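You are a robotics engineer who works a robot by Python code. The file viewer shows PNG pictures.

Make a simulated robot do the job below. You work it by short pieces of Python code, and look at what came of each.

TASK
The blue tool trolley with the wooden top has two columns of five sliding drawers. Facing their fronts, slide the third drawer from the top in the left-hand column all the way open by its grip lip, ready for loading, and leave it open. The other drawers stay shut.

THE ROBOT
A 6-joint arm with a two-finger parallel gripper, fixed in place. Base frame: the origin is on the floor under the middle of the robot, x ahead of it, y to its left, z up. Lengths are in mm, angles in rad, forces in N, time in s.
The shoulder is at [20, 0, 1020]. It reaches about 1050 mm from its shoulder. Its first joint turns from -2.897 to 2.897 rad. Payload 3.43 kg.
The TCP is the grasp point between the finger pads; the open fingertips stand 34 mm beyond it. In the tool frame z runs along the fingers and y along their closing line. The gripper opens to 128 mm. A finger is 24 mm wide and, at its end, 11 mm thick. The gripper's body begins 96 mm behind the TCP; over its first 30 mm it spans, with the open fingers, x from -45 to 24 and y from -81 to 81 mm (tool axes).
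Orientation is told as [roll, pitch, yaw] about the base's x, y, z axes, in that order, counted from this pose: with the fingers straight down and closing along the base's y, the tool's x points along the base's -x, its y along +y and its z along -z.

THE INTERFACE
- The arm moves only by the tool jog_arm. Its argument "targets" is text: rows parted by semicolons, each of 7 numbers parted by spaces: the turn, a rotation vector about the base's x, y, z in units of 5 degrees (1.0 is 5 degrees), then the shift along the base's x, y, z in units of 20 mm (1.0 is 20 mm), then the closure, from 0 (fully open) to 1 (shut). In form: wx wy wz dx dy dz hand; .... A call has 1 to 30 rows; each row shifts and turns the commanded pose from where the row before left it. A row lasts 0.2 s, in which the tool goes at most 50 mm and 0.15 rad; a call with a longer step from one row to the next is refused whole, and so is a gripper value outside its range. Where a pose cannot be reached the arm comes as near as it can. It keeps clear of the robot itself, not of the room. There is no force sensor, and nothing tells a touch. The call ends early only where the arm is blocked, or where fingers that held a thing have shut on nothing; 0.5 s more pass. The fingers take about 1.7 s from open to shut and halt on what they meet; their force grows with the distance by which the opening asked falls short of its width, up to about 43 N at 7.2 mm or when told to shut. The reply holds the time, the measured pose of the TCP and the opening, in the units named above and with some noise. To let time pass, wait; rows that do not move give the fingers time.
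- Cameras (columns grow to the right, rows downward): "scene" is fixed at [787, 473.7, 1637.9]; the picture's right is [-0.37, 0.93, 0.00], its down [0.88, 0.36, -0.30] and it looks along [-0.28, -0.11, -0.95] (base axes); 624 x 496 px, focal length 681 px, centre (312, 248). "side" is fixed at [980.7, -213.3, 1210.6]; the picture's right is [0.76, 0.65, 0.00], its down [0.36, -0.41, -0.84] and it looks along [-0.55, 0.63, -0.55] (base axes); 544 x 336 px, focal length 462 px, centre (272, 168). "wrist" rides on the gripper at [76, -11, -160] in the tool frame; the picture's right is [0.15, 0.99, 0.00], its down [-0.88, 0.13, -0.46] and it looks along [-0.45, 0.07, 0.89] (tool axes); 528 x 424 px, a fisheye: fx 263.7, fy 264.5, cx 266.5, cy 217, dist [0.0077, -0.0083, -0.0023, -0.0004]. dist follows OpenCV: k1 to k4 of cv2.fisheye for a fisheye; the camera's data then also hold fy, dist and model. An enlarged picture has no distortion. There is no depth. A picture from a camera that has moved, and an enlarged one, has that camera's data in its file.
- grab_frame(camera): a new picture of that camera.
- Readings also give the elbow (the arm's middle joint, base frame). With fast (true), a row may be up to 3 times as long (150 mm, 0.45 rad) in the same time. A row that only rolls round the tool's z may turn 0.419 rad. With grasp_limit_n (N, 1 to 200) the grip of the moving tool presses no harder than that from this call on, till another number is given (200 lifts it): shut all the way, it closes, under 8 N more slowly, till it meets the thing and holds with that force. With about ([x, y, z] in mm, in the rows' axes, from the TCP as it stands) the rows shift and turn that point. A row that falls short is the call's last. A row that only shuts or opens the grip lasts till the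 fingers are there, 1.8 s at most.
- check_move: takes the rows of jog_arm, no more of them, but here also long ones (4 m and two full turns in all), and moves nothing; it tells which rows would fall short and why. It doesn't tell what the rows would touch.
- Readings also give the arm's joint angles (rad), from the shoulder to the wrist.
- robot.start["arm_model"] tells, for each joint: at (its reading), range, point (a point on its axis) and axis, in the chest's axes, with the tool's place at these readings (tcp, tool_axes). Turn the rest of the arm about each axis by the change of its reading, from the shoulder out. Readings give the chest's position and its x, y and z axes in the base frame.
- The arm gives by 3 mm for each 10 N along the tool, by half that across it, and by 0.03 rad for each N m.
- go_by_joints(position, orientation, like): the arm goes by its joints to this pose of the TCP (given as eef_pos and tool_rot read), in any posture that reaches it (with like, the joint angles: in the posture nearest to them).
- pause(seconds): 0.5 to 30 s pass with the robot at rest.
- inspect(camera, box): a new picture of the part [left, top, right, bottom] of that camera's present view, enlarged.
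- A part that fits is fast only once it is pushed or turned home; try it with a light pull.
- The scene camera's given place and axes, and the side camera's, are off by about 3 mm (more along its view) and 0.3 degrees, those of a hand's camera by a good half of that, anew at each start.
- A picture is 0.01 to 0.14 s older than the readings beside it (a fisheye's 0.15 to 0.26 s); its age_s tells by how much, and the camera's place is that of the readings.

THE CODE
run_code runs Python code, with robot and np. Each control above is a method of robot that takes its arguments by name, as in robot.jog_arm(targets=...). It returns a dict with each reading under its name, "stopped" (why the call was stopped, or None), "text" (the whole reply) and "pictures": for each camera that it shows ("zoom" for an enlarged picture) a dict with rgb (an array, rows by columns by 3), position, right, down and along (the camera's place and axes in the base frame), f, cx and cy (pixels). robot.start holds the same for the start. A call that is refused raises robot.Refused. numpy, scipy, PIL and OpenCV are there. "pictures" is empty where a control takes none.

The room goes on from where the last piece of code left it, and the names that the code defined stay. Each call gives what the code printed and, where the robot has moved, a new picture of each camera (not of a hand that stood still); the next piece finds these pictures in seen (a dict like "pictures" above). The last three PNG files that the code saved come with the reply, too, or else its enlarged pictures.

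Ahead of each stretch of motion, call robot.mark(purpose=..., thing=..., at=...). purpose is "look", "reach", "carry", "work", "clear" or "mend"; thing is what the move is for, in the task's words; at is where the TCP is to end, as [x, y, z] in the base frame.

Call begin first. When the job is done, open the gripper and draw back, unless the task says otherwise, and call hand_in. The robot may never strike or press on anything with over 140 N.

Request:
begin()

```text
The code runs in /workdir/runs/start0.
time: 0.0
eef_pos: [452.3, 53.7, 874.8]
tool_rot: [0.0, 0.002, 0.0]
finger_gap: 127.9
joint angles: [-0.122, 0.241, 0.0, 2.157, 0.0, 0.742, 0.122]
elbow: [153.0, 15.4, 1397.2]
chest position: [0.5, 0.0, 1018.6]
chest axes: [[1.0, 0.0, -0.0003], [0.0, 1.0, 0.0], [0.0003, 0.0, 1.0]]
at 0 s; pictures: scene, wrist, side
```

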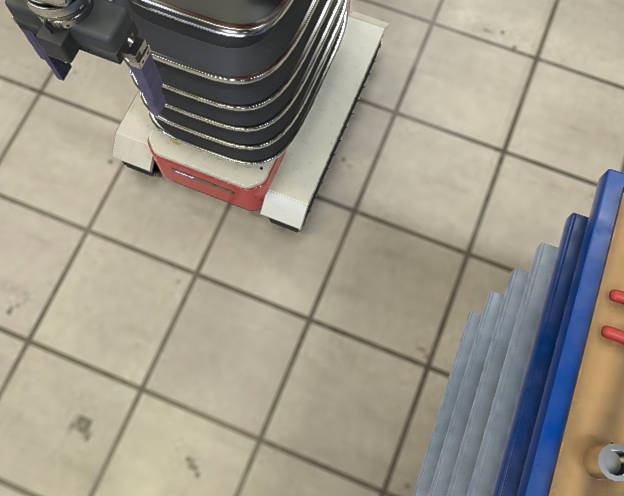

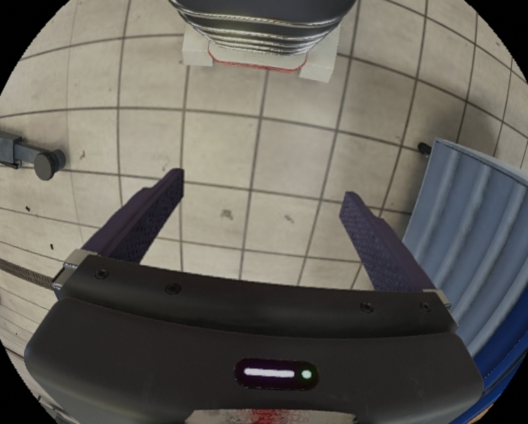

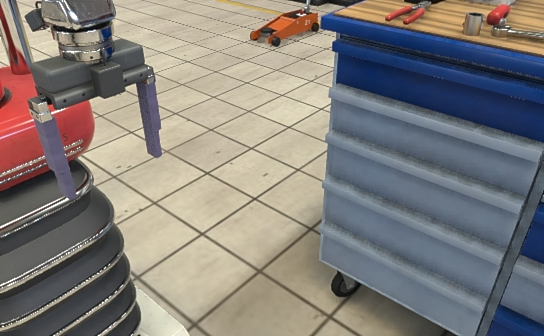

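```python
import pprint
s=robot.start
pprint.pprint({k:v for k,v in s.items() if k!='pictures'})
for k,p in s['pictures'].items():
    print(k,{a:b for a,b in p.items() if a!='rgb'})
z1=robot.inspect(camera='side',box=[300,0,544,336])
z2=robot.inspect(camera='scene',box=[400,150,624,496])
z3=robot.inspect(camera='wrist',box=[370,110,528,424])
```

```text
{'arm_model': {'at': [-0.12182,
                      0.24173,
                      0.0,
                      2.15793,
                      -0.00017,
                      0.74194,
                      0.12182],
               'axis': [[0.0003, 0.0, -1.0],
                        [-0.1215, 0.9926, 0.0],
                        [0.0, 0.0, 0.0],
                        [-0.1215, 0.9926, 0.0],
                        [0.6709, 0.0821, -0.7369],
                        [-0.1216, 0.9926, -0.0001],
                        [0.0003, 0.0, -1.0]],
               'point': [[19.8, 0.0, -173.5],
                         [19.7, 0.0, 1.5],
                         [48.1, 3.4, 117.5],
                         [152.8, 16.3, 378.8],
                         [268.4, 30.4, 311.1],
                         [451.6, 52.8, 109.9],
                         [451.6, 52.8, 39.9]],
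               'range': [[-2.86234, 2.86234],
                         [-1.46608, 2.05949],
                         [0.0, 0.0],
                         [0.03491, 2.56563],
                         [-2.86234, 2.86234],
                         [-2.00713, 2.00713],
                         [-3.00197, 3.00197]],
               'slides': [False, False, False, False, False, False, False],
               'tcp': [451.7, 52.8, -141.1],
               'tool_axes': [[-1.0, 0.0, -0.0003],
                             [0.0, 1.0, 0.0],
                             [0.0003, 0.0, -1.0]]},
 'chest axes': [[1.0, 0.0, -0.0003], [0.0, 1.0, 0.0], [0.0003, 0.0, 1.0]],
 'chest position': [0.5, 0.0, 1018.6],
 'eef_pos': [452.3, 53.7, 874.8],
 'elbow': [153.0, 15.4, 1397.2],
 'finger_gap': 127.9,
 'joint angles': [-0.122, 0.241, 0.0, 2.157, 0.0, 0.742, 0.122],
 'stopped': None,
 'text': 'time: 0.0\n'
         'eef_pos: [452.3, 53.7, 874.8]\n'
         'tool_rot: [0.0, 0.002, 0.0]\n'
         'finger_gap: 127.9\n'
         'joint angles: [-0.122, 0.241, 0.0, 2.157, 0.0, 0.742, 0.122]\n'
         'elbow: [153.0, 15.4, 1397.2]\n'
         'chest position: [0.5, 0.0, 1018.6]\n'
         'chest axes: [[1.0, 0.0, -0.0003], [0.0, 1.0, 0.0], [0.0003, 0.0, '
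         '1.0]]',
 'time': 0.0,
 'tool_rot': [0.0, 0.002, 0.0]}
scene {'position': array([ 787. ,  473.7, 1637.9]), 'right': array([-0.3737,  0.9276,  0.    ]), 'down': array([ 0.8841,  0.3562, -0.3024]), 'along': array([-0.2805, -0.113 , -0.9532]), 'f': 681.4, 'cx': 312.0, 'cy': 248.0, 'age_s': 0.063}
wrist {'position': array([ 375.5,   42. , 1035.6]), 'right': array([-1.455e-01,  9.893e-01, -3.000e-04]), 'down': array([0.88  , 0.1296, 0.4569]), 'along': array([ 0.4521,  0.0662, -0.8895]), 'f': 263.7, 'cx': 266.5, 'cy': 217.0, 'fy': 264.5, 'dist': array([ 0.0077, -0.0083, -0.0023, -0.0004]), 'model': 'fisheye', 'age_s': 0.177}
side {'position': array([ 980.7, -213.3, 1210.6]), 'right': array([0.756 , 0.6546, 0.    ]), 'down': array([ 0.3572, -0.4126, -0.838 ]), 'along': array([-0.5485,  0.6335, -0.5457]), 'f': 461.6, 'cx': 272.0, 'cy': 168.0, 'age_s': 0.08}
at 0 s; pictures: 002_zoom.png, 003_zoom.png, 004_zoom.png
```

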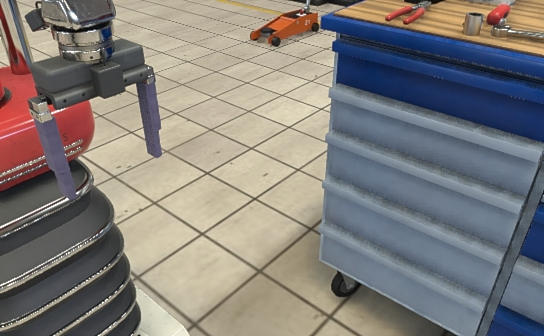

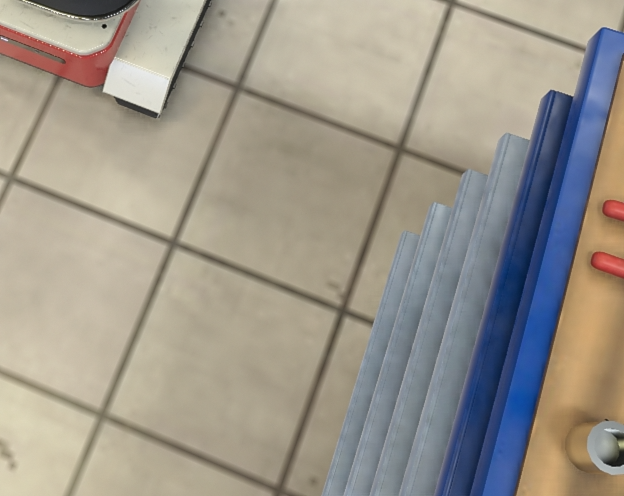

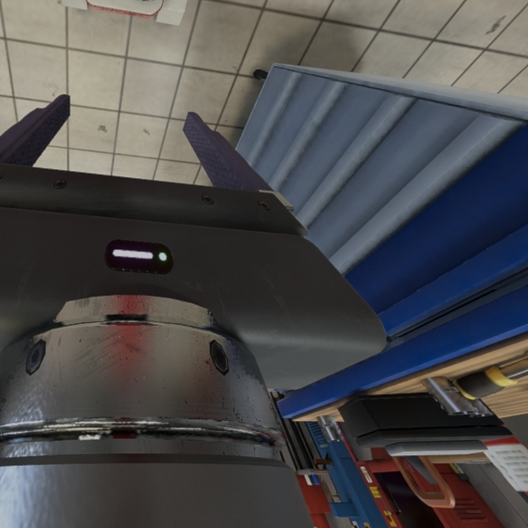

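```python
z1=robot.inspect(camera='side',box=[300,70,420,150])['pictures']['zoom']
z2=robot.inspect(camera='side',box=[295,160,415,240])['pictures']['zoom']
z3=robot.inspect(camera='scene',box=[455,200,605,330])['pictures']['zoom']
for p in (z1,z2,z3): print({a:b for a,b in p.items() if a!='rgb'},p['rgb'].shape)
```

```text
{'position': array([ 980.7, -213.3, 1210.6]), 'right': array([0.756 , 0.6546, 0.    ]), 'down': array([ 0.3572, -0.4126, -0.838 ]), 'along': array([-0.5485,  0.6335, -0.5457]), 'f': 1938.6, 'cx': -97.6, 'cy': 411.6, 'age_s': 0.08} (336, 544, 3)
{'position': array([ 980.7, -213.3, 1210.6]), 'right': array([0.756 , 0.6546, 0.    ]), 'down': array([ 0.3572, -0.4126, -0.838 ]), 'along': array([-0.5485,  0.6335, -0.5457]), 'f': 1938.6, 'cx': -76.6, 'cy': 33.6, 'age_s': 0.08} (336, 544, 3)
{'position': array([ 787. ,  473.7, 1637.9]), 'right': array([-0.3737,  0.9276,  0.    ]), 'down': array([ 0.8841,  0.3562, -0.3024]), 'along': array([-0.2805, -0.113 , -0.9532]), 'f': 2599.7, 'cx': -519.8, 'cy': 183.1, 'age_s': 0.063} (496, 624, 3)
at 0 s; pictures: 005_zoom.png, 006_zoom.png, 007_zoom.png
```

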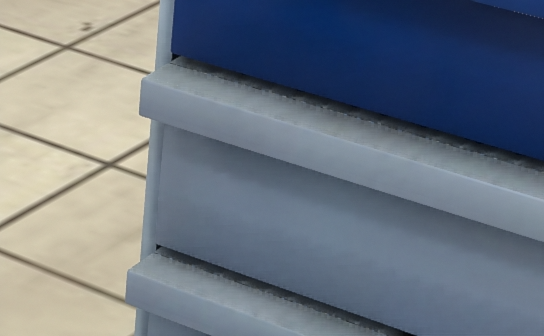

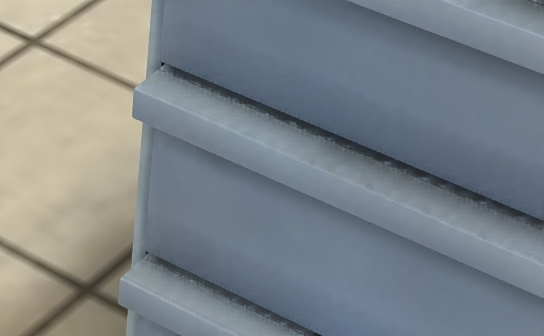

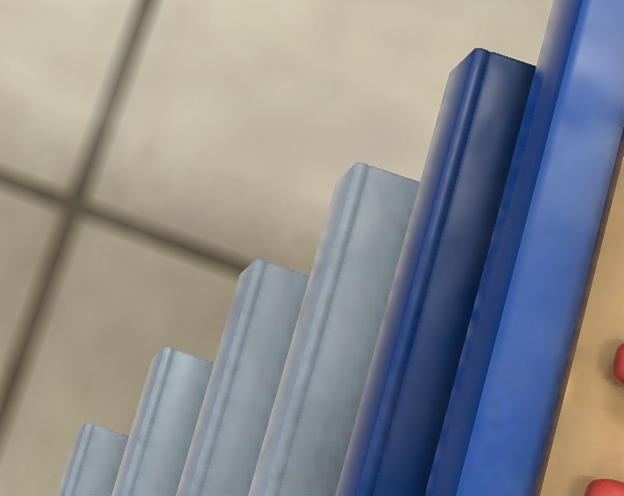

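```python
from PIL import Image
import cv2
def up(p,name,k=2,box=None):
    a=p['rgb']
    if box: a=a[box[1]:box[3],box[0]:box[2]]
    Image.fromarray(a).resize((int(a.shape[1]*k),int(a.shape[0]*k)),Image.BICUBIC).save(name)
za=robot.inspect(camera='side',box=[305,110,385,160])['pictures']['zoom']
zb=robot.inspect(camera='side',box=[470,180,544,280])['pictures']['zoom']
zc=robot.inspect(camera='scene',box=[495,205,595,285])['pictures']['zoom']
up(za,'a.png');up(zb,'b.png');up(zc,'c.png')
for p in (za,zb,zc): print({a:b for a,b in p.items() if a!='rgb'},p['rgb'].shape)
```

```text
{'position': array([ 980.7, -213.3, 1210.6]), 'right': array([0.756 , 0.6546, 0.    ]), 'down': array([ 0.3572, -0.4126, -0.838 ]), 'along': array([-0.5485,  0.6335, -0.5457]), 'f': 3101.8, 'cx': -218.6, 'cy': 389.8, 'age_s': 0.08} (336, 544, 3)
{'position': array([ 980.7, -213.3, 1210.6]), 'right': array([0.756 , 0.6546, 0.    ]), 'down': array([ 0.3572, -0.4126, -0.838 ]), 'along': array([-0.5485,  0.6335, -0.5457]), 'f': 1550.9, 'cx': -369.9, 'cy': -40.3, 'age_s': 0.08} (336, 544, 3)
{'position': array([ 787. ,  473.7, 1637.9]), 'right': array([-0.3737,  0.9276,  0.    ]), 'down': array([ 0.8841,  0.3562, -0.3024]), 'along': array([-0.2805, -0.113 , -0.9532]), 'f': 4224.5, 'cx': -1132.6, 'cy': 266.6, 'age_s': 0.063} (496, 624, 3)
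at 0 s; pictures: a.png, b.png, c.png
```

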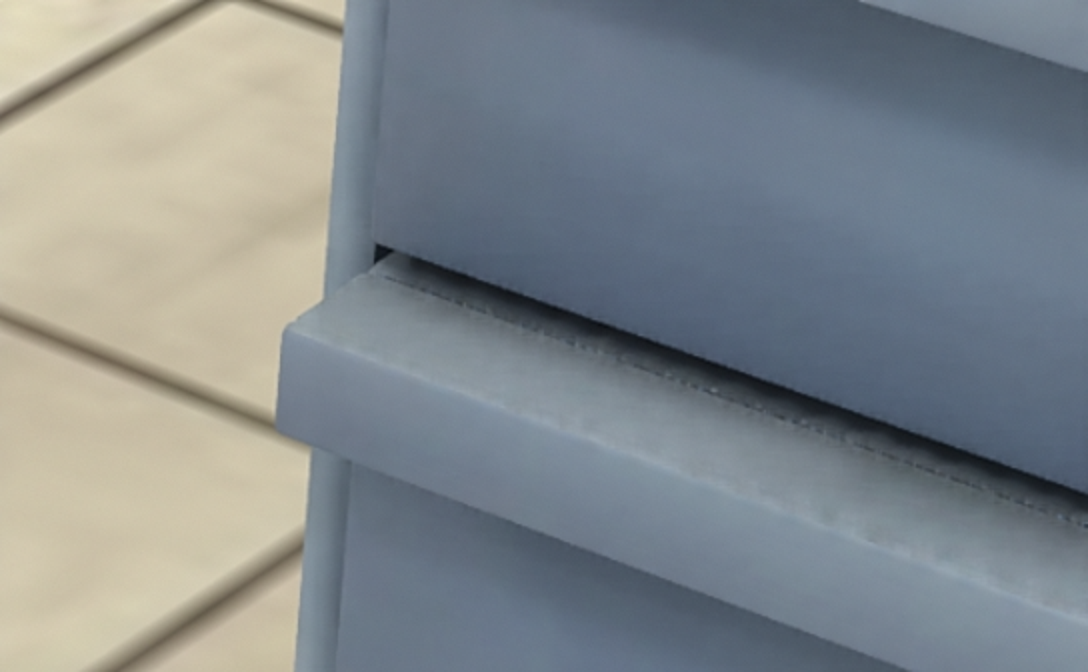

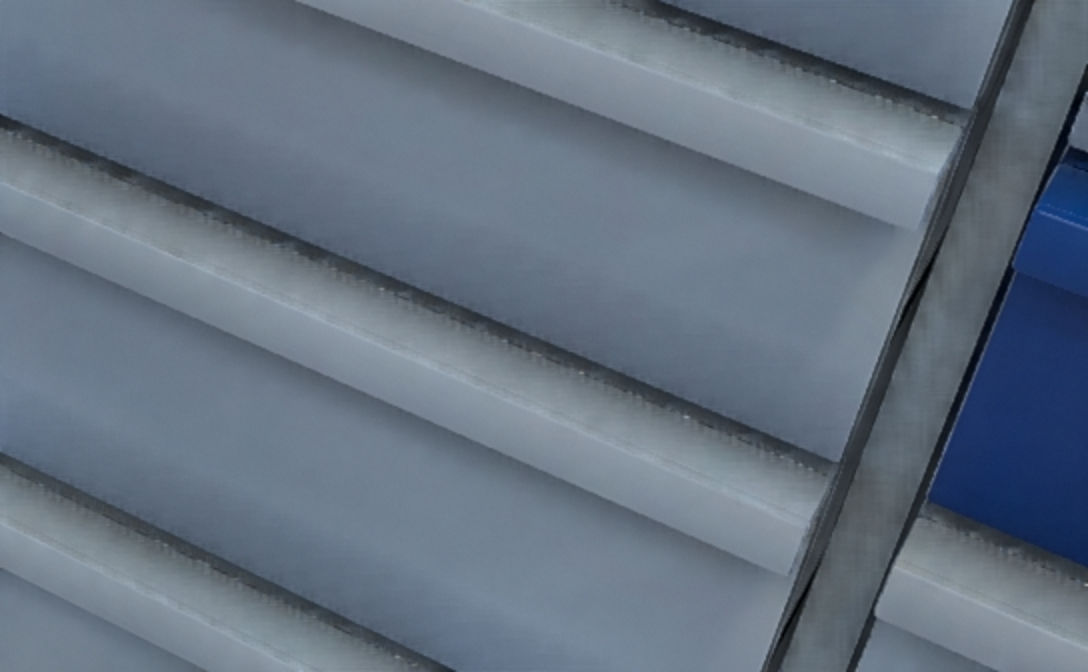

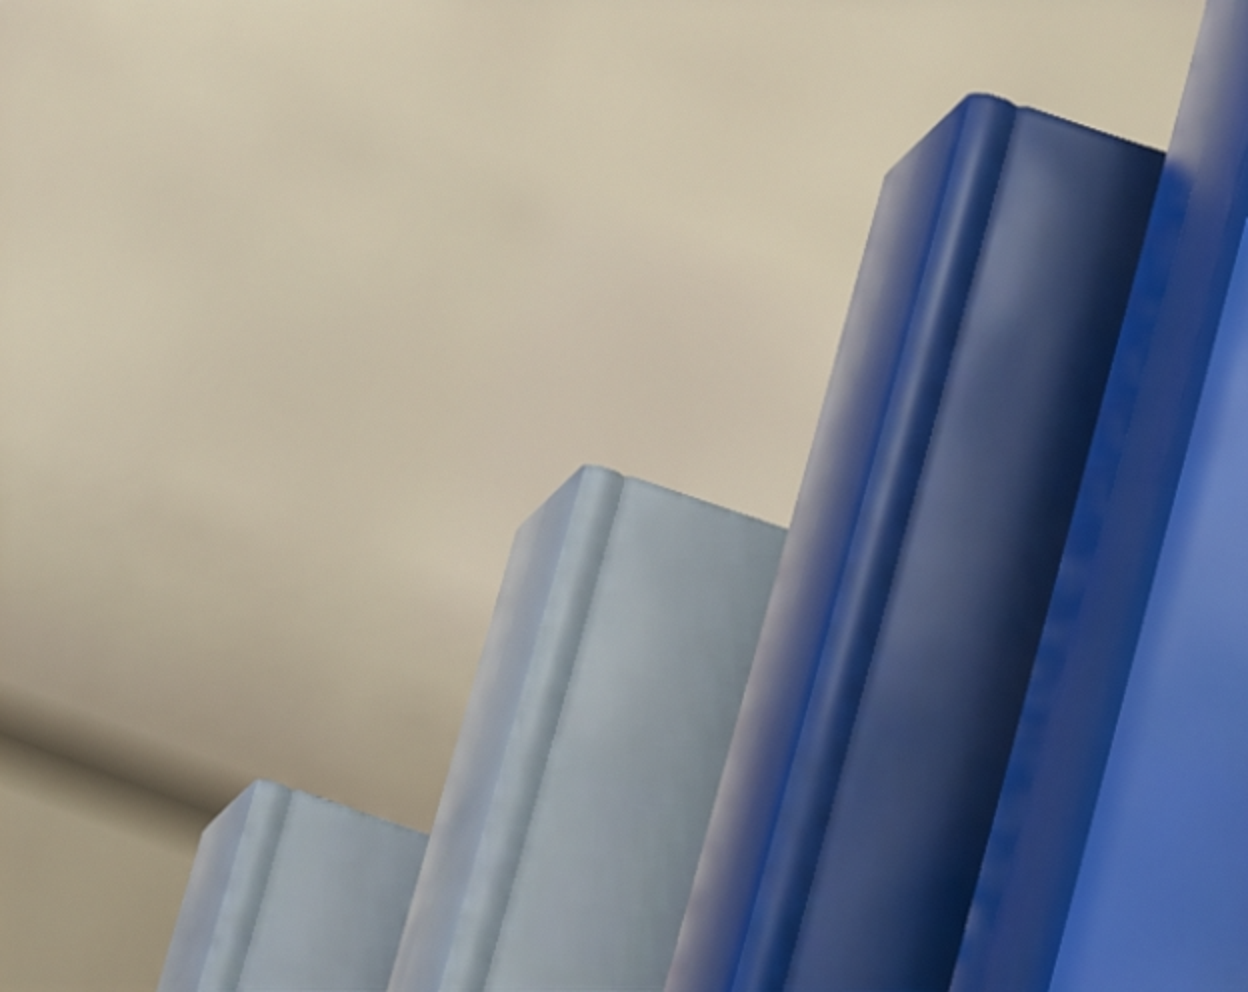

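```python
def ray(p,u,v):
    if p.get('model')=='fisheye':
        K=np.array([[p['f'],0,p['cx']],[0,p['fy'],p['cy']],[0,0,1]])
        x,y=cv2.fisheye.undistortPoints(np.array([[[u,v]]],float),K,np.array(p['dist'])).ravel()
    else:
        x=(u-p['cx'])/p['f'];y=(v-p['cy'])/p['f']
    d=p['right']*x+p['down']*y+p['along']
    return np.array(p['position'],float),d/np.linalg.norm(d)
def tri(*rs):
    A=np.zeros((3,3));b=np.zeros(3)
    for o,d in rs:
        M=np.eye(3)-np.outer(d,d);A+=M;b+=M@o
    X=np.linalg.solve(A,b)
    return X,[round(float(np.linalg.norm(np.cross(X-o,d))),1) for o,d in rs]
def proj(p,X):
    X=np.array(X,float)-p['position']
    c=np.array([X@p['right'],X@p['down'],X@p['along']])
    if p.get('model')=='fisheye':
        r=np.hypot(c[0],c[1]);th=np.arctan2(r,c[2]);k=p['dist']
        td=th*(1+k[0]*th**2+k[1]*th**4+k[2]*th**6+k[3]*th**8)
        return np.array([p['cx']+p['f']*td*c[0]/r,p['cy']+p['fy']*td*c[1]/r])
    return np.array([p['cx']+p['f']*c[0]/c[2],p['cy']+p['f']*c[1]/c[2]])
def onz(r,z):
    o,d=r;return o+d*(z-o[2])/d[2]
np.set_printoptions(precision=1,suppress=True)
S=s['pictures']['side'];C=s['pictures']['scene'];W=s['pictures']['wrist']
print('lip1',tri(ray(S,333,42),ray(z3,476,48)))
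print('lip2',tri(ray(z1,142,78),ray(z3,357,163)))
print('lip3',tri(ray(z1,128,270),ray(z3,255,260)))
print('lip3',tri(ray(za,143,163),ray(zc,129,389.5)))
print('lip3 bottom',tri(ray(za,138,215),ray(zc,101.5,415.5)))
print('lip4',tri(ray(z2,133,88),ray(z3,164,348)))
print('lip5',tri(ray(z2,120,277),ray(z3,85,424)))
zd=robot.inspect(camera='side',box=[440,130,544,230])['pictures']['zoom']
ze=robot.inspect(camera='scene',box=[400,390,550,496])['pictures']['zoom']
zf=robot.inspect(camera='wrist',box=[420,130,528,240])['pictures']['zoom']
up(zd,'a.png');up(ze,'b.png');up(zf,'c.png')
```

```text
lip1 (array([409.2, 655.2, 880.3]), [1.7, 1.7])
lip2 (array([409.1, 654.5, 767.1]), [0.7, 0.7])
lip3 (array([409.4, 653.9, 642.7]), [0.7, 0.7])
lip3 (array([408.9, 654.5, 642.5]), [1.1, 1.1])
lip3 bottom (array([409.1, 654.1, 619.9]), [0.7, 0.7])
lip4 (array([408.8, 653.8, 498.1]), [0.1, 0.1])
lip5 (array([409.5, 653.4, 340.1]), [0.2, 0.2])
at 0 s; pictures: a.png, b.png, c.png
```

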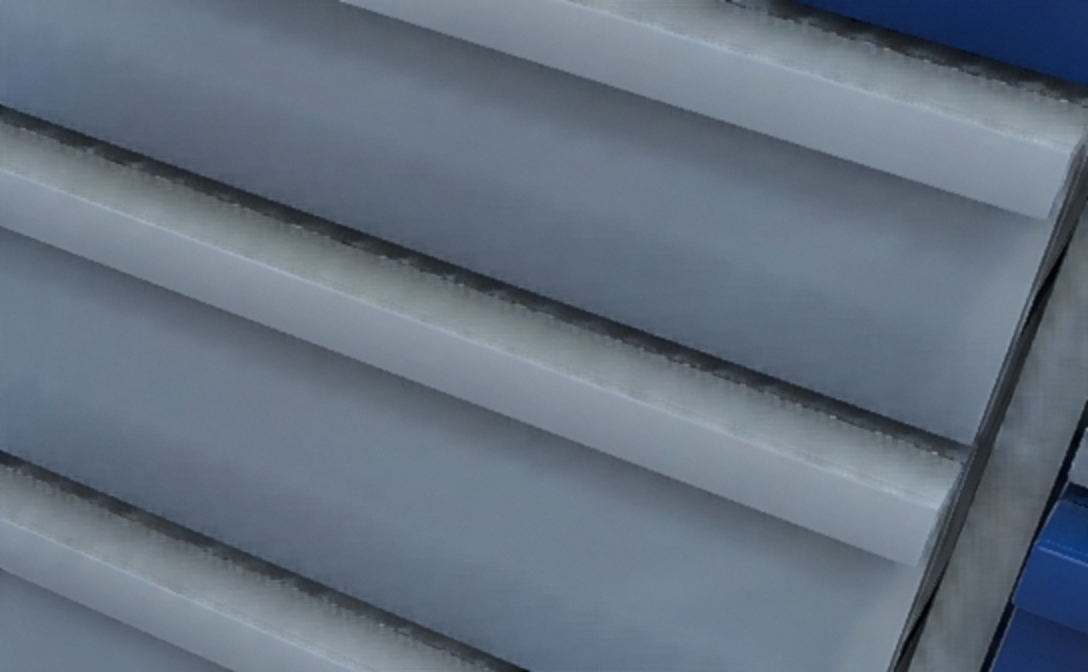

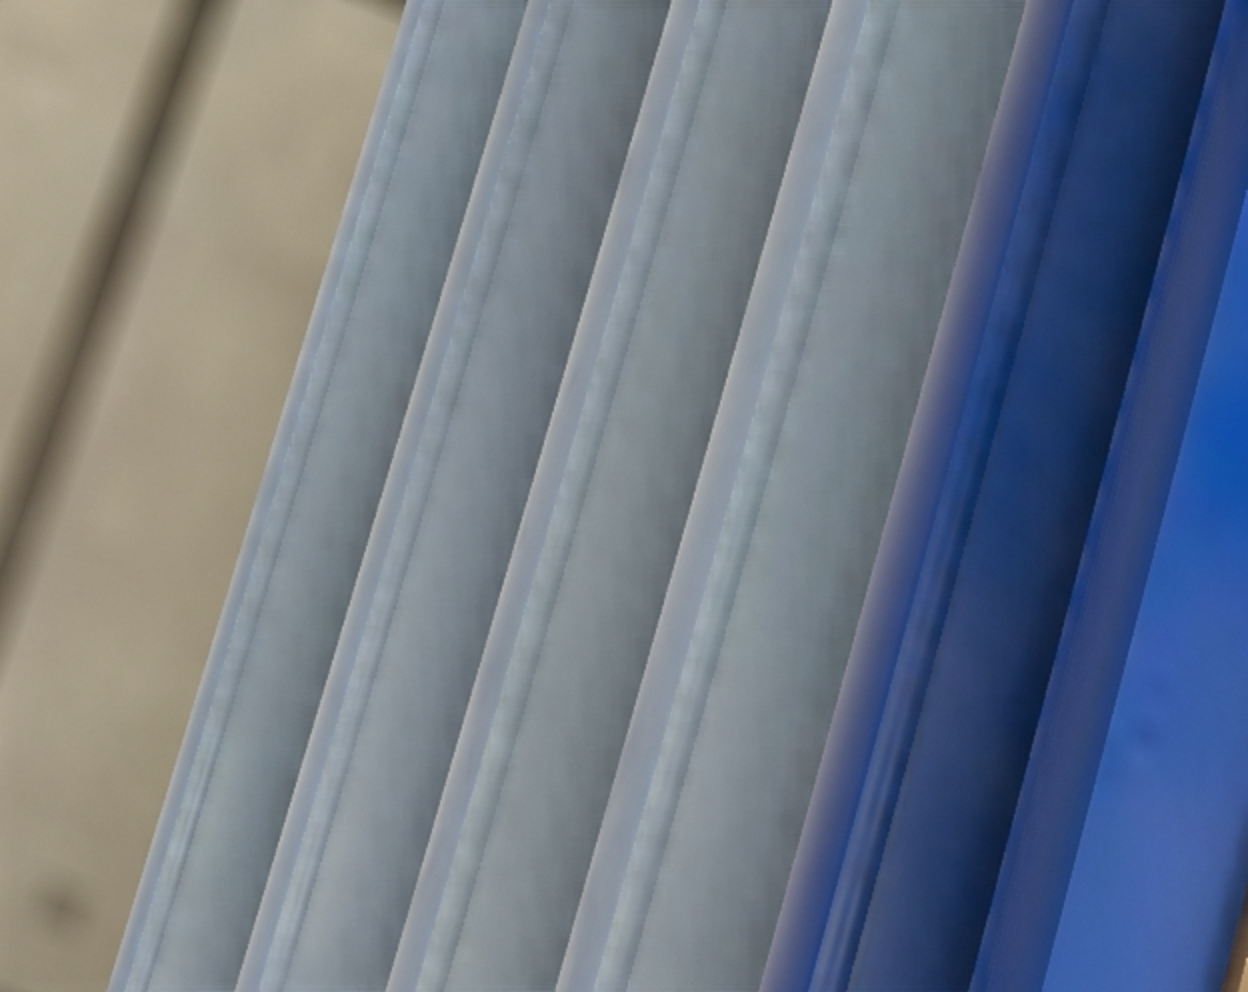

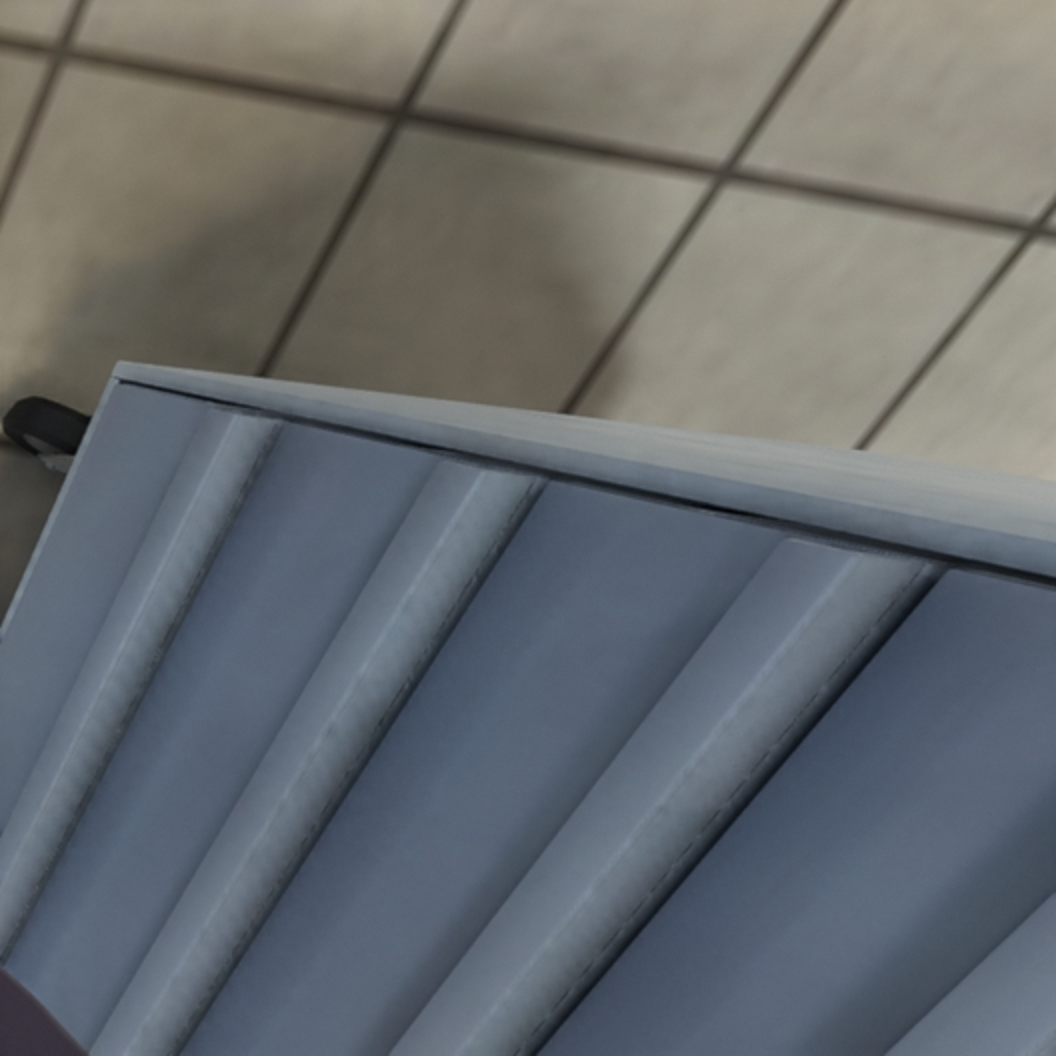

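```python
zt=642.5
print('R top',onz(ray(zd,938/2,510/2),zt), onz(ray(zb,938/2,176/2),zt))
print('R bottom',onz(ray(zd,917/2,566/2),620))
print('R back',onz(ray(zd,962/2,462/2),zt))
print('L top',onz(ray(za,143,163),zt),'L back',onz(ray(za,372/2,272/2),zt))
print('scene seam',onz(ray(zc,293/2,787/2),zt),onz(ray(ze,726/2,0),zt),onz(ray(ze,445/2,990/2),zt))
print('scene bottom edge',onz(ray(zc,203/2,831/2),620),onz(ray(ze,670/2,0),620),onz(ray(ze,387/2,990/2),620))
print('wrist',tri(ray(za,143,163),ray(zc,129,389.5),ray(zf,855/2,551/2)))
print('wrist bottom',tri(ray(za,138,215),ray(zc,101.5,415.5),ray(zf,790/2,538/2)))
print('wrist back',tri(ray(za,186,136),ray(zf,930/2,562/2)))
print('worktop corner',tri(ray(S,322,16),ray(C,609,169)))
```

```text
R top [878.8 668.4 642.5] [879.1 667.4 642.5]
R bottom [878.5 670.2 620. ]
R back [876.9 698.2 642.5]
L top [410.2 654.5 642.5] L back [410.2 682.8 642.5]
scene seam [407.3 658.4 642.5] [580.6 663.8 642.5] [752.7 669.5 642.5]
scene bottom edge [408.4 653.8 620. ] [579.6 658.8 620. ] [755.6 664.9 620. ]
wrist (array([407.1, 655.5, 638.4]), [3.1, 1.0, 2.7])
wrist bottom (array([407.8, 654.8, 617.5]), [1.9, 0.6, 1.4])
wrist back (array([406.5, 687.9, 637.2]), [1.7, 1.7])
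worktop corner (array([366.6, 667.5, 928.2]), [1.5, 1.5])
at 0 s; pictures: none, as the robot has not moved
```

```python
from scipy.spatial.transform import Rotation as Rot
from scipy.optimize import least_squares
yaw=np.radians(1.83)
eL=np.array([np.cos(yaw),np.sin(yaw),0]); eN=np.array([-np.sin(yaw),np.cos(yaw),0])
L0=np.array([409,654.5,630.5])
G=L0+eL*140           # lip's front, mid height
Rg=Rot.from_euler('xyz',[np.pi/2,0,yaw])
def rows(p0,R0,p1,R1,h0,h1,n,ease=True):
    t=np.linspace(0,1,n+1); u=(1-np.cos(np.pi*t))/2 if ease else t
    rv=(R1*R0.inv()).as_rotvec(); dp=np.array(p1)-np.array(p0); out=[]
    for i in range(n):
        du=u[i+1]-u[i]
        out.append(list(np.degrees(rv*du)/5)+list(dp*du/20)+[h0+(h1-h0)*u[i+1]])
    return out
def txt(rs): return '; '.join(' '.join('%.4f'%v for v in r) for r in rs)
p0=np.array(s['eef_pos']);R0=Rot.from_euler('xyz',s['tool_rot'])
pre=G-eN*75
r1=rows(p0,R0,pre,Rg,0,0.5,20)
print(pre)
print(robot.check_move(targets=txt(r1))['text'])
r2=rows(pre,Rg,G-eN*10,Rg,.5,.5,1)+rows(G-eN*10,Rg,G-eN*560,Rg,1,1,8,False)
print(robot.check_move(targets=txt(r1+r2))['text'])
am=s['arm_model']
def fk(q):
    P=np.array(am['tcp'],float);A=np.array(am['tool_axes'],float).T
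    for j in range(6,-1,-1):
        ax=np.array(am['axis'][j]); 
        if not ax.any(): continue
        Rj=Rot.from_rotvec(ax/np.linalg.norm(ax)*(q[j]-am['at'][j])).as_matrix();c=np.array(am['point'][j])
        P=c+Rj@(P-c);A=Rj@A
    return P+np.array(s['chest position']),A
A0=np.diag([-1.,1,-1])
def ik(p,R,q):
    def f(x):
        P,A=fk(x);return np.r_[(P-p)/200,Rot.from_matrix(A@(R.as_matrix()@A0).T).as_rotvec(),x[2]]
    return least_squares(f,q).x
q=np.array(am['at']);p=p0.copy();R=R0
for r in r1+r2:
    p=p+np.array(r[3:6])*20;R=Rot.from_rotvec(np.radians(np.array(r[:3])*5))*R
    q=ik(p,R,q);print(p,np.round(q,2).tolist())
```

```text
[551.3 584.  630.5]
every row is in reach
every row is in reach
[452.9  57.  873.3] [-0.13, 0.25, 0.0, 2.16, 0.01, 0.73, 0.11]
[454.7  66.7 868.8] [-0.13, 0.27, -0.0, 2.15, 0.06, 0.72, 0.09]
[457.7  82.6 861.5] [-0.14, 0.29, -0.0, 2.15, 0.13, 0.7, 0.04]
[461.8 104.3 851.5] [-0.15, 0.32, 0.0, 2.14, 0.24, 0.68, -0.04]
[466.8 131.4 839. ] [-0.16, 0.36, 0.0, 2.13, 0.38, 0.65, -0.14]
[472.7 163.  824.4] [-0.18, 0.42, -0.0, 2.11, 0.56, 0.64, -0.28]
[479.3 198.5 808.1] [-0.2, 0.49, -0.0, 2.09, 0.77, 0.63, -0.45]
[486.5 236.9 790.4] [-0.22, 0.57, 0.0, 2.06, 0.99, 0.65, -0.63]
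[494.1 277.4 771.8] [-0.25, 0.66, -0.0, 2.01, 1.2, 0.7, -0.81]
[501.8 318.9 752.7] [-0.28, 0.76, -0.0, 1.95, 1.39, 0.77, -0.95]
[509.6 360.3 733.5] [-0.32, 0.88, 0.0, 1.88, 1.54, 0.86, -1.06]
[517.1 400.8 714.9] [-0.35, 0.99, 0.0, 1.79, 1.66, 0.95, -1.14]
[524.3 439.2 697.2] [-0.39, 1.1, 0.0, 1.68, 1.76, 1.04, -1.18]
[530.9 474.7 680.9] [-0.43, 1.22, -0.0, 1.56, 1.83, 1.13, -1.19]
[536.8 506.3 666.3] [-0.46, 1.32, -0.0, 1.43, 1.89, 1.2, -1.19]
[541.9 533.4 653.8] [-0.49, 1.42, -0.0, 1.3, 1.94, 1.25, -1.17]
[545.9 555.1 643.8] [-0.52, 1.5, 0.0, 1.18, 1.98, 1.28, -1.15]
[548.9 571.  636.5] [-0.54, 1.57, -0.0, 1.07, 2.01, 1.3, -1.12]
[550.7 580.7 632. ] [-0.55, 1.62, -0.0, 1.0, 2.02, 1.31, -1.11]
[551.3 584.  630.5] [-0.55, 1.63, -0.0, 0.98, 2.03, 1.32, -1.1]
[549.2 649.  630.5] [-0.64, 1.72, 0.0, 0.75, 2.07, 1.21, -0.99]
[551.4 580.3 630.5] [-0.55, 1.63, -0.0, 0.99, 2.03, 1.32, -1.1]
[553.6 511.5 630.5] [-0.45, 1.57, -0.0, 1.14, 1.95, 1.4, -1.18]
[555.8 442.8 630.5] [-0.34, 1.54, 0.0, 1.25, 1.86, 1.47, -1.23]
[558.  374.1 630.5] [-0.22, 1.52, 0.0, 1.32, 1.75, 1.51, -1.27]
[560.2 305.4 630.5] [-0.1, 1.51, 0.0, 1.35, 1.64, 1.55, -1.29]
[562.4 236.7 630.5] [0.03, 1.51, -0.0, 1.35, 1.52, 1.59, -1.29]
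[564.6 168.  630.5] [0.15, 1.52, 0.0, 1.32, 1.4, 1.62, -1.27]
[566.8  99.3 630.5] [0.27, 1.54, -0.0, 1.26, 1.29, 1.67, -1.24]
at 0 s; pictures: scene, wrist, side
```

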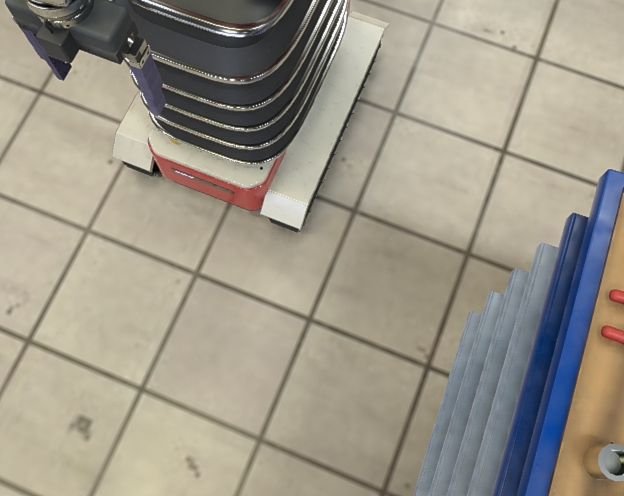

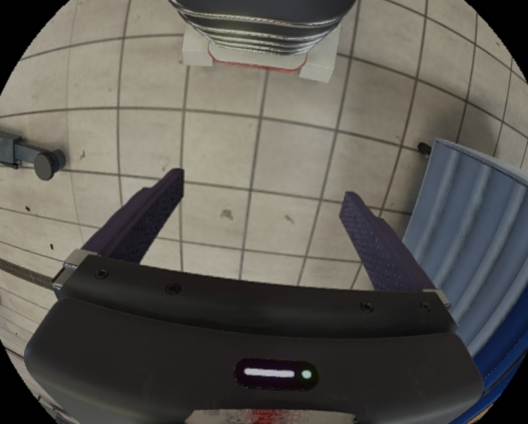

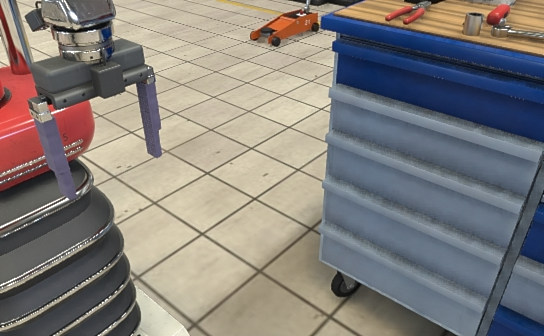

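```python
G=L0+eL*155
pre=G-eN*70
r1=rows(p0,R0,pre,Rg,0,0.5,20)
print(robot.check_move(targets=txt(r1+rows(pre,Rg,G-eN*5,Rg,.5,.5,1)))['text'])
robot.mark(purpose='reach',thing='grip lip of the third drawer in the left-hand column',at=list(map(float,G-eN*10)))
o=robot.jog_arm(targets=txt(r1));print(o['text']);cmd=pre.copy();print(cmd)
```

```text
every row is in reach
time: 5.0
eef_pos: [566.6, 587.8, 632.8]
tool_rot: [1.568, 0.001, 0.035]
finger_gap: 65.9
joint angles: [-0.546, 1.653, 0.0, 0.902, 2.007, 1.293, -1.045]
elbow: [354.7, 204.2, 948.7]
joints allow a turn about the tool's z of: [4.014, -1.92]
chest position: [0.7, 0.1, 1018.6]
chest axes: [[1.0, 0.0, -0.0005], [0.0, 1.0, -0.0001], [0.0005, 0.0001, 1.0]]
[566.2 589.5 630.5]
at 5 s; pictures: scene, wrist, side
```

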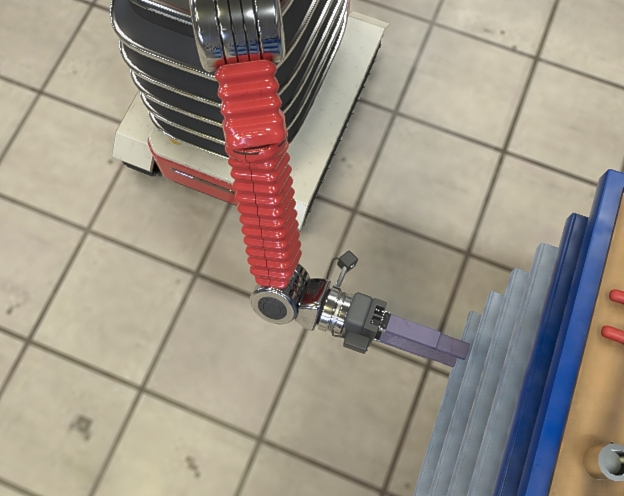

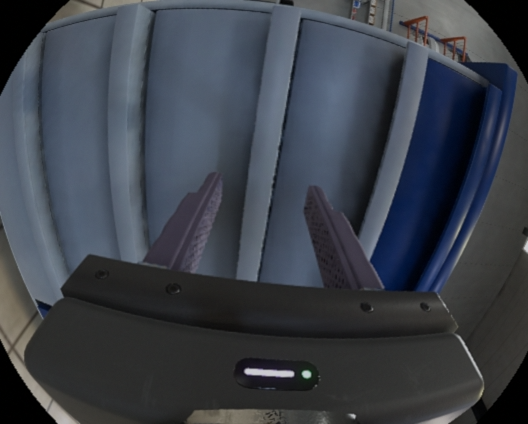

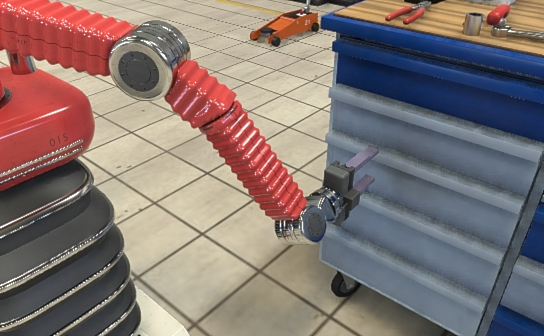

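```python
wa=robot.inspect(camera='wrist',box=[195,120,335,260])['pictures']['zoom']
ca=robot.inspect(camera='scene',box=[430,305,540,390])['pictures']['zoom']
sa=robot.inspect(camera='side',box=[335,135,425,195])['pictures']['zoom']
def overlay(p,name,o,off=0,k=2):
    a=cv2.resize(p['rgb'],None,fx=k,fy=k,interpolation=cv2.INTER_CUBIC)
    def dot(X,c):
        u=proj(p,X)*k; cv2.circle(a,(int(round(u[0])),int(round(u[1]))),2,c,-1)
    for t in np.arange(0,471,20):
        b=L0+eL*t-eN*off
        dot(b+[0,0,11],(255,0,0));dot(b-[0,0,11],(255,255,0));dot(b+[0,0,11]+eN*29,(0,255,0))
    A=Rot.from_euler('xyz',o['tool_rot']).as_matrix()@A0;g=o['finger_gap']/2
    for sx in(-12,12):
        for sy in(-g-11,-g,g,g+11): dot(np.array(o['eef_pos'])+A@[sx,sy,34],(0,255,255))
    Image.fromarray(a).save(name)
overlay(wa,'a.png',o);overlay(ca,'b.png',o);overlay(sa,'c.png',o)
```

```text
at 5 s; pictures: a.png, b.png, c.png
```

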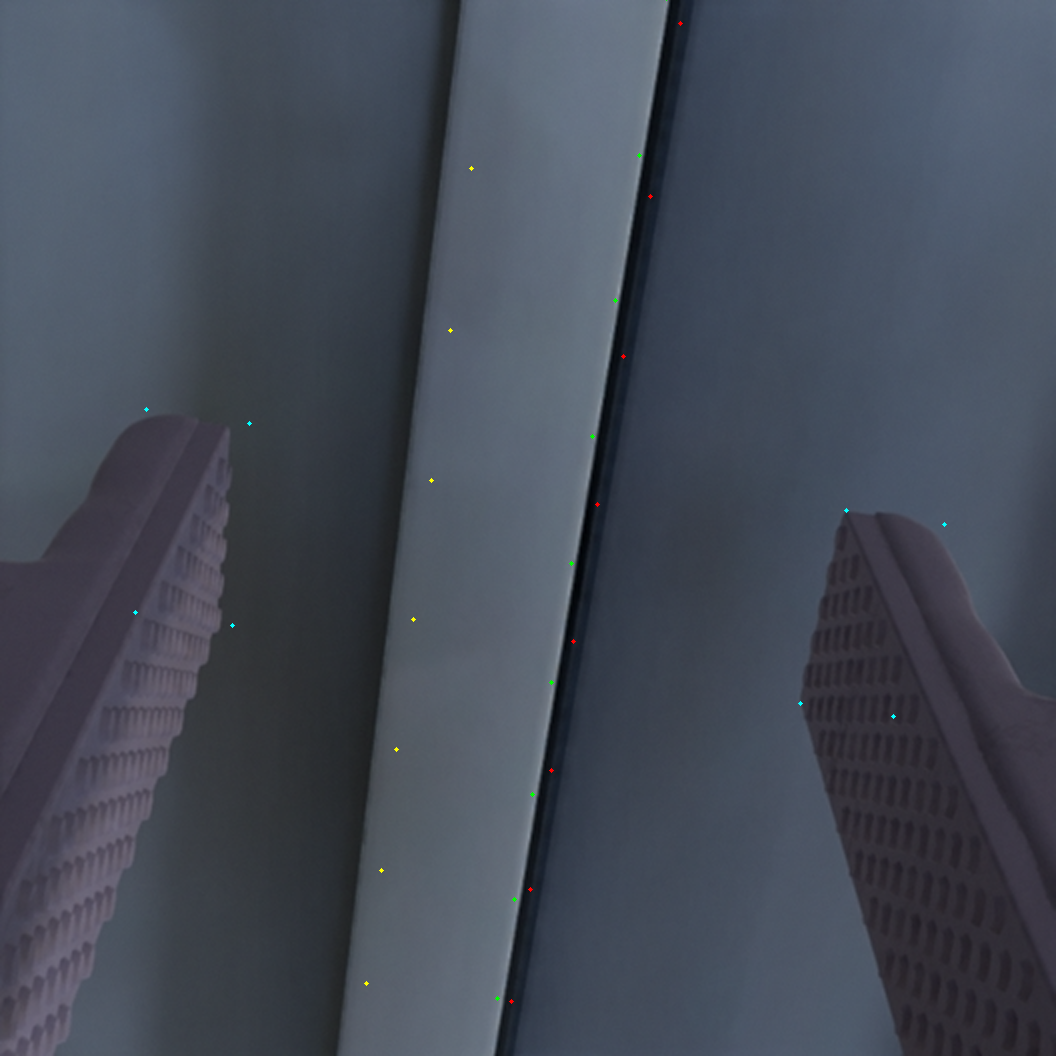

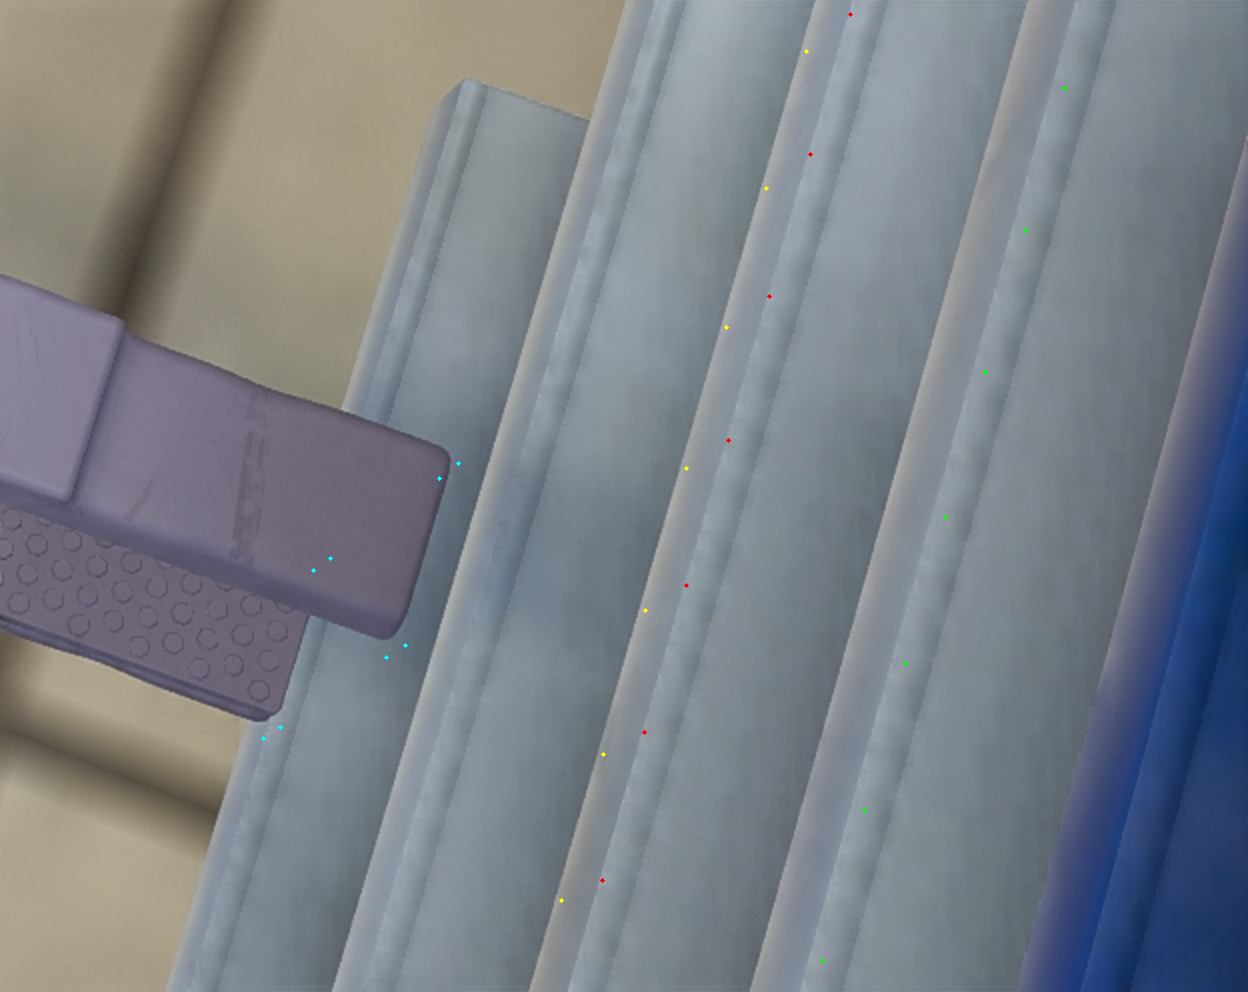

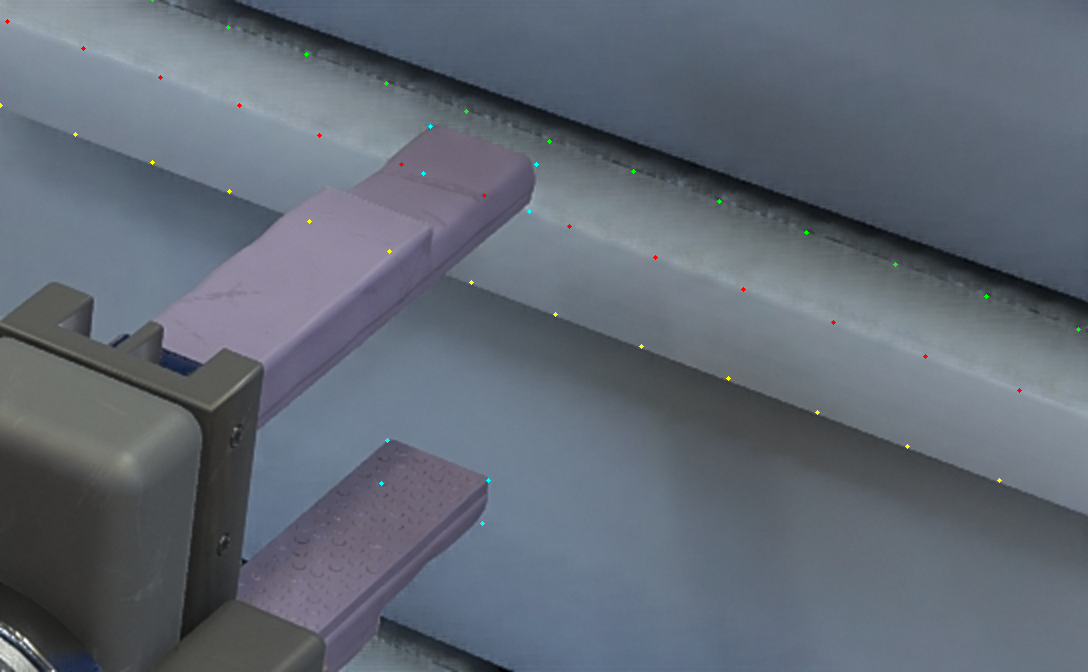

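```python
g=cmd+eN*61.5+[0,0,-3.5]
r=rows(cmd,Rg,g,Rg,.5,.65,6)+[[0,0,0,0,0,0,1]]
o=robot.jog_arm(targets=txt(r));print(o['text']);cmd=g.copy();print(cmd)
og=o
wa=robot.inspect(camera='wrist',box=[195,120,335,260])['pictures']['zoom']
sa=robot.inspect(camera='side',box=[335,125,425,185])['pictures']['zoom']
```

```text
time: 8.1
eef_pos: [564.2, 649.8, 627.0]
tool_rot: [1.571, 0.0, 0.03]
finger_gap: 23.8
joint angles: [-0.627, 1.766, 0.0, 0.648, 2.042, 1.189, -0.937]
elbow: [329.1, 225.1, 906.8]
joints allow a turn about the tool's z of: [3.84, -2.094]
chest position: [0.8, 0.2, 1018.6]
chest axes: [[1.0, 0.0, -0.0006], [0.0, 1.0, -0.0002], [0.0006, 0.0002, 1.0]]
[564.2 651.  627. ]
at 8 s; pictures: scene, wrist, side, 024_zoom.png, 025_zoom.png
```

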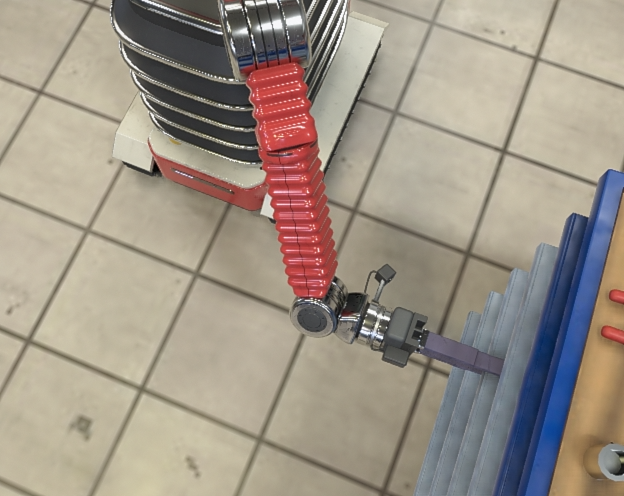

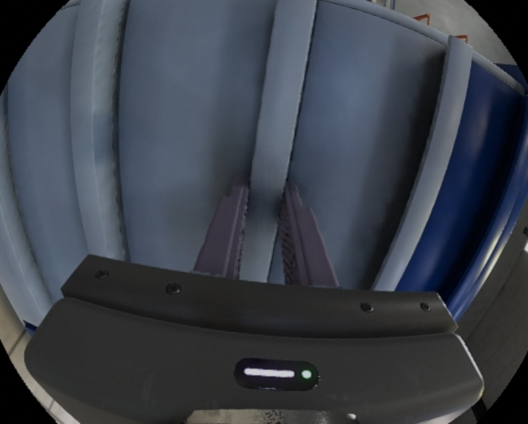

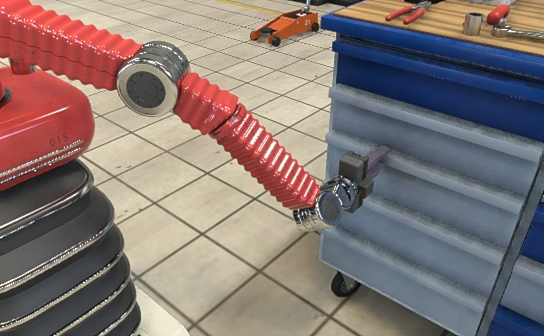

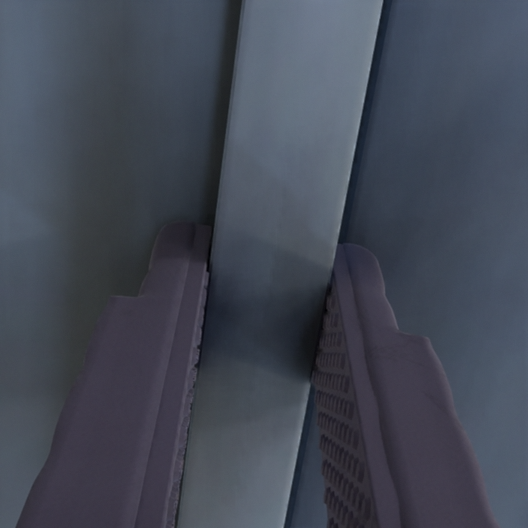

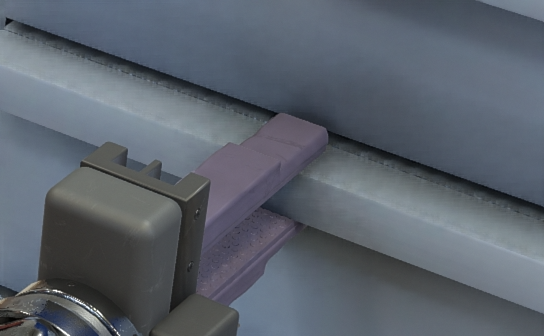

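```python
robot.mark(purpose='work',thing='third drawer in the left-hand column, pulled open by its grip lip',at=list(map(float,g-eN*380)))
def pull(d,n,ease=True):
    global cmd,o
    t=cmd-eN*d
    o=robot.jog_arm(targets=txt(rows(cmd,Rg,t,Rg,1,1,n,ease)));cmd=t
    e=np.array(o['eef_pos'])-cmd
    print('cmd out %.1f'%((g-cmd)@eN),'lag %.1f lat %.1f z %.1f'%(e@eN,e@eL,e[2]),o['finger_gap'],o['tool_rot'],o['stopped'],o['chest position'],o['chest axes'][2])
    return e@eN
pull(40,6)
wa=robot.inspect(camera='wrist',box=[195,120,335,260])['pictures']['zoom']
```

```text
cmd out 40.0 lag 0.3 lat -1.4 z -0.3 23.9 [1.572, 0.0, 0.026] None [0.9, 0.2, 1018.6] [0.0007, 0.0003, 1.0]
at 10 s; pictures: scene, wrist, side, 028_zoom.png
```

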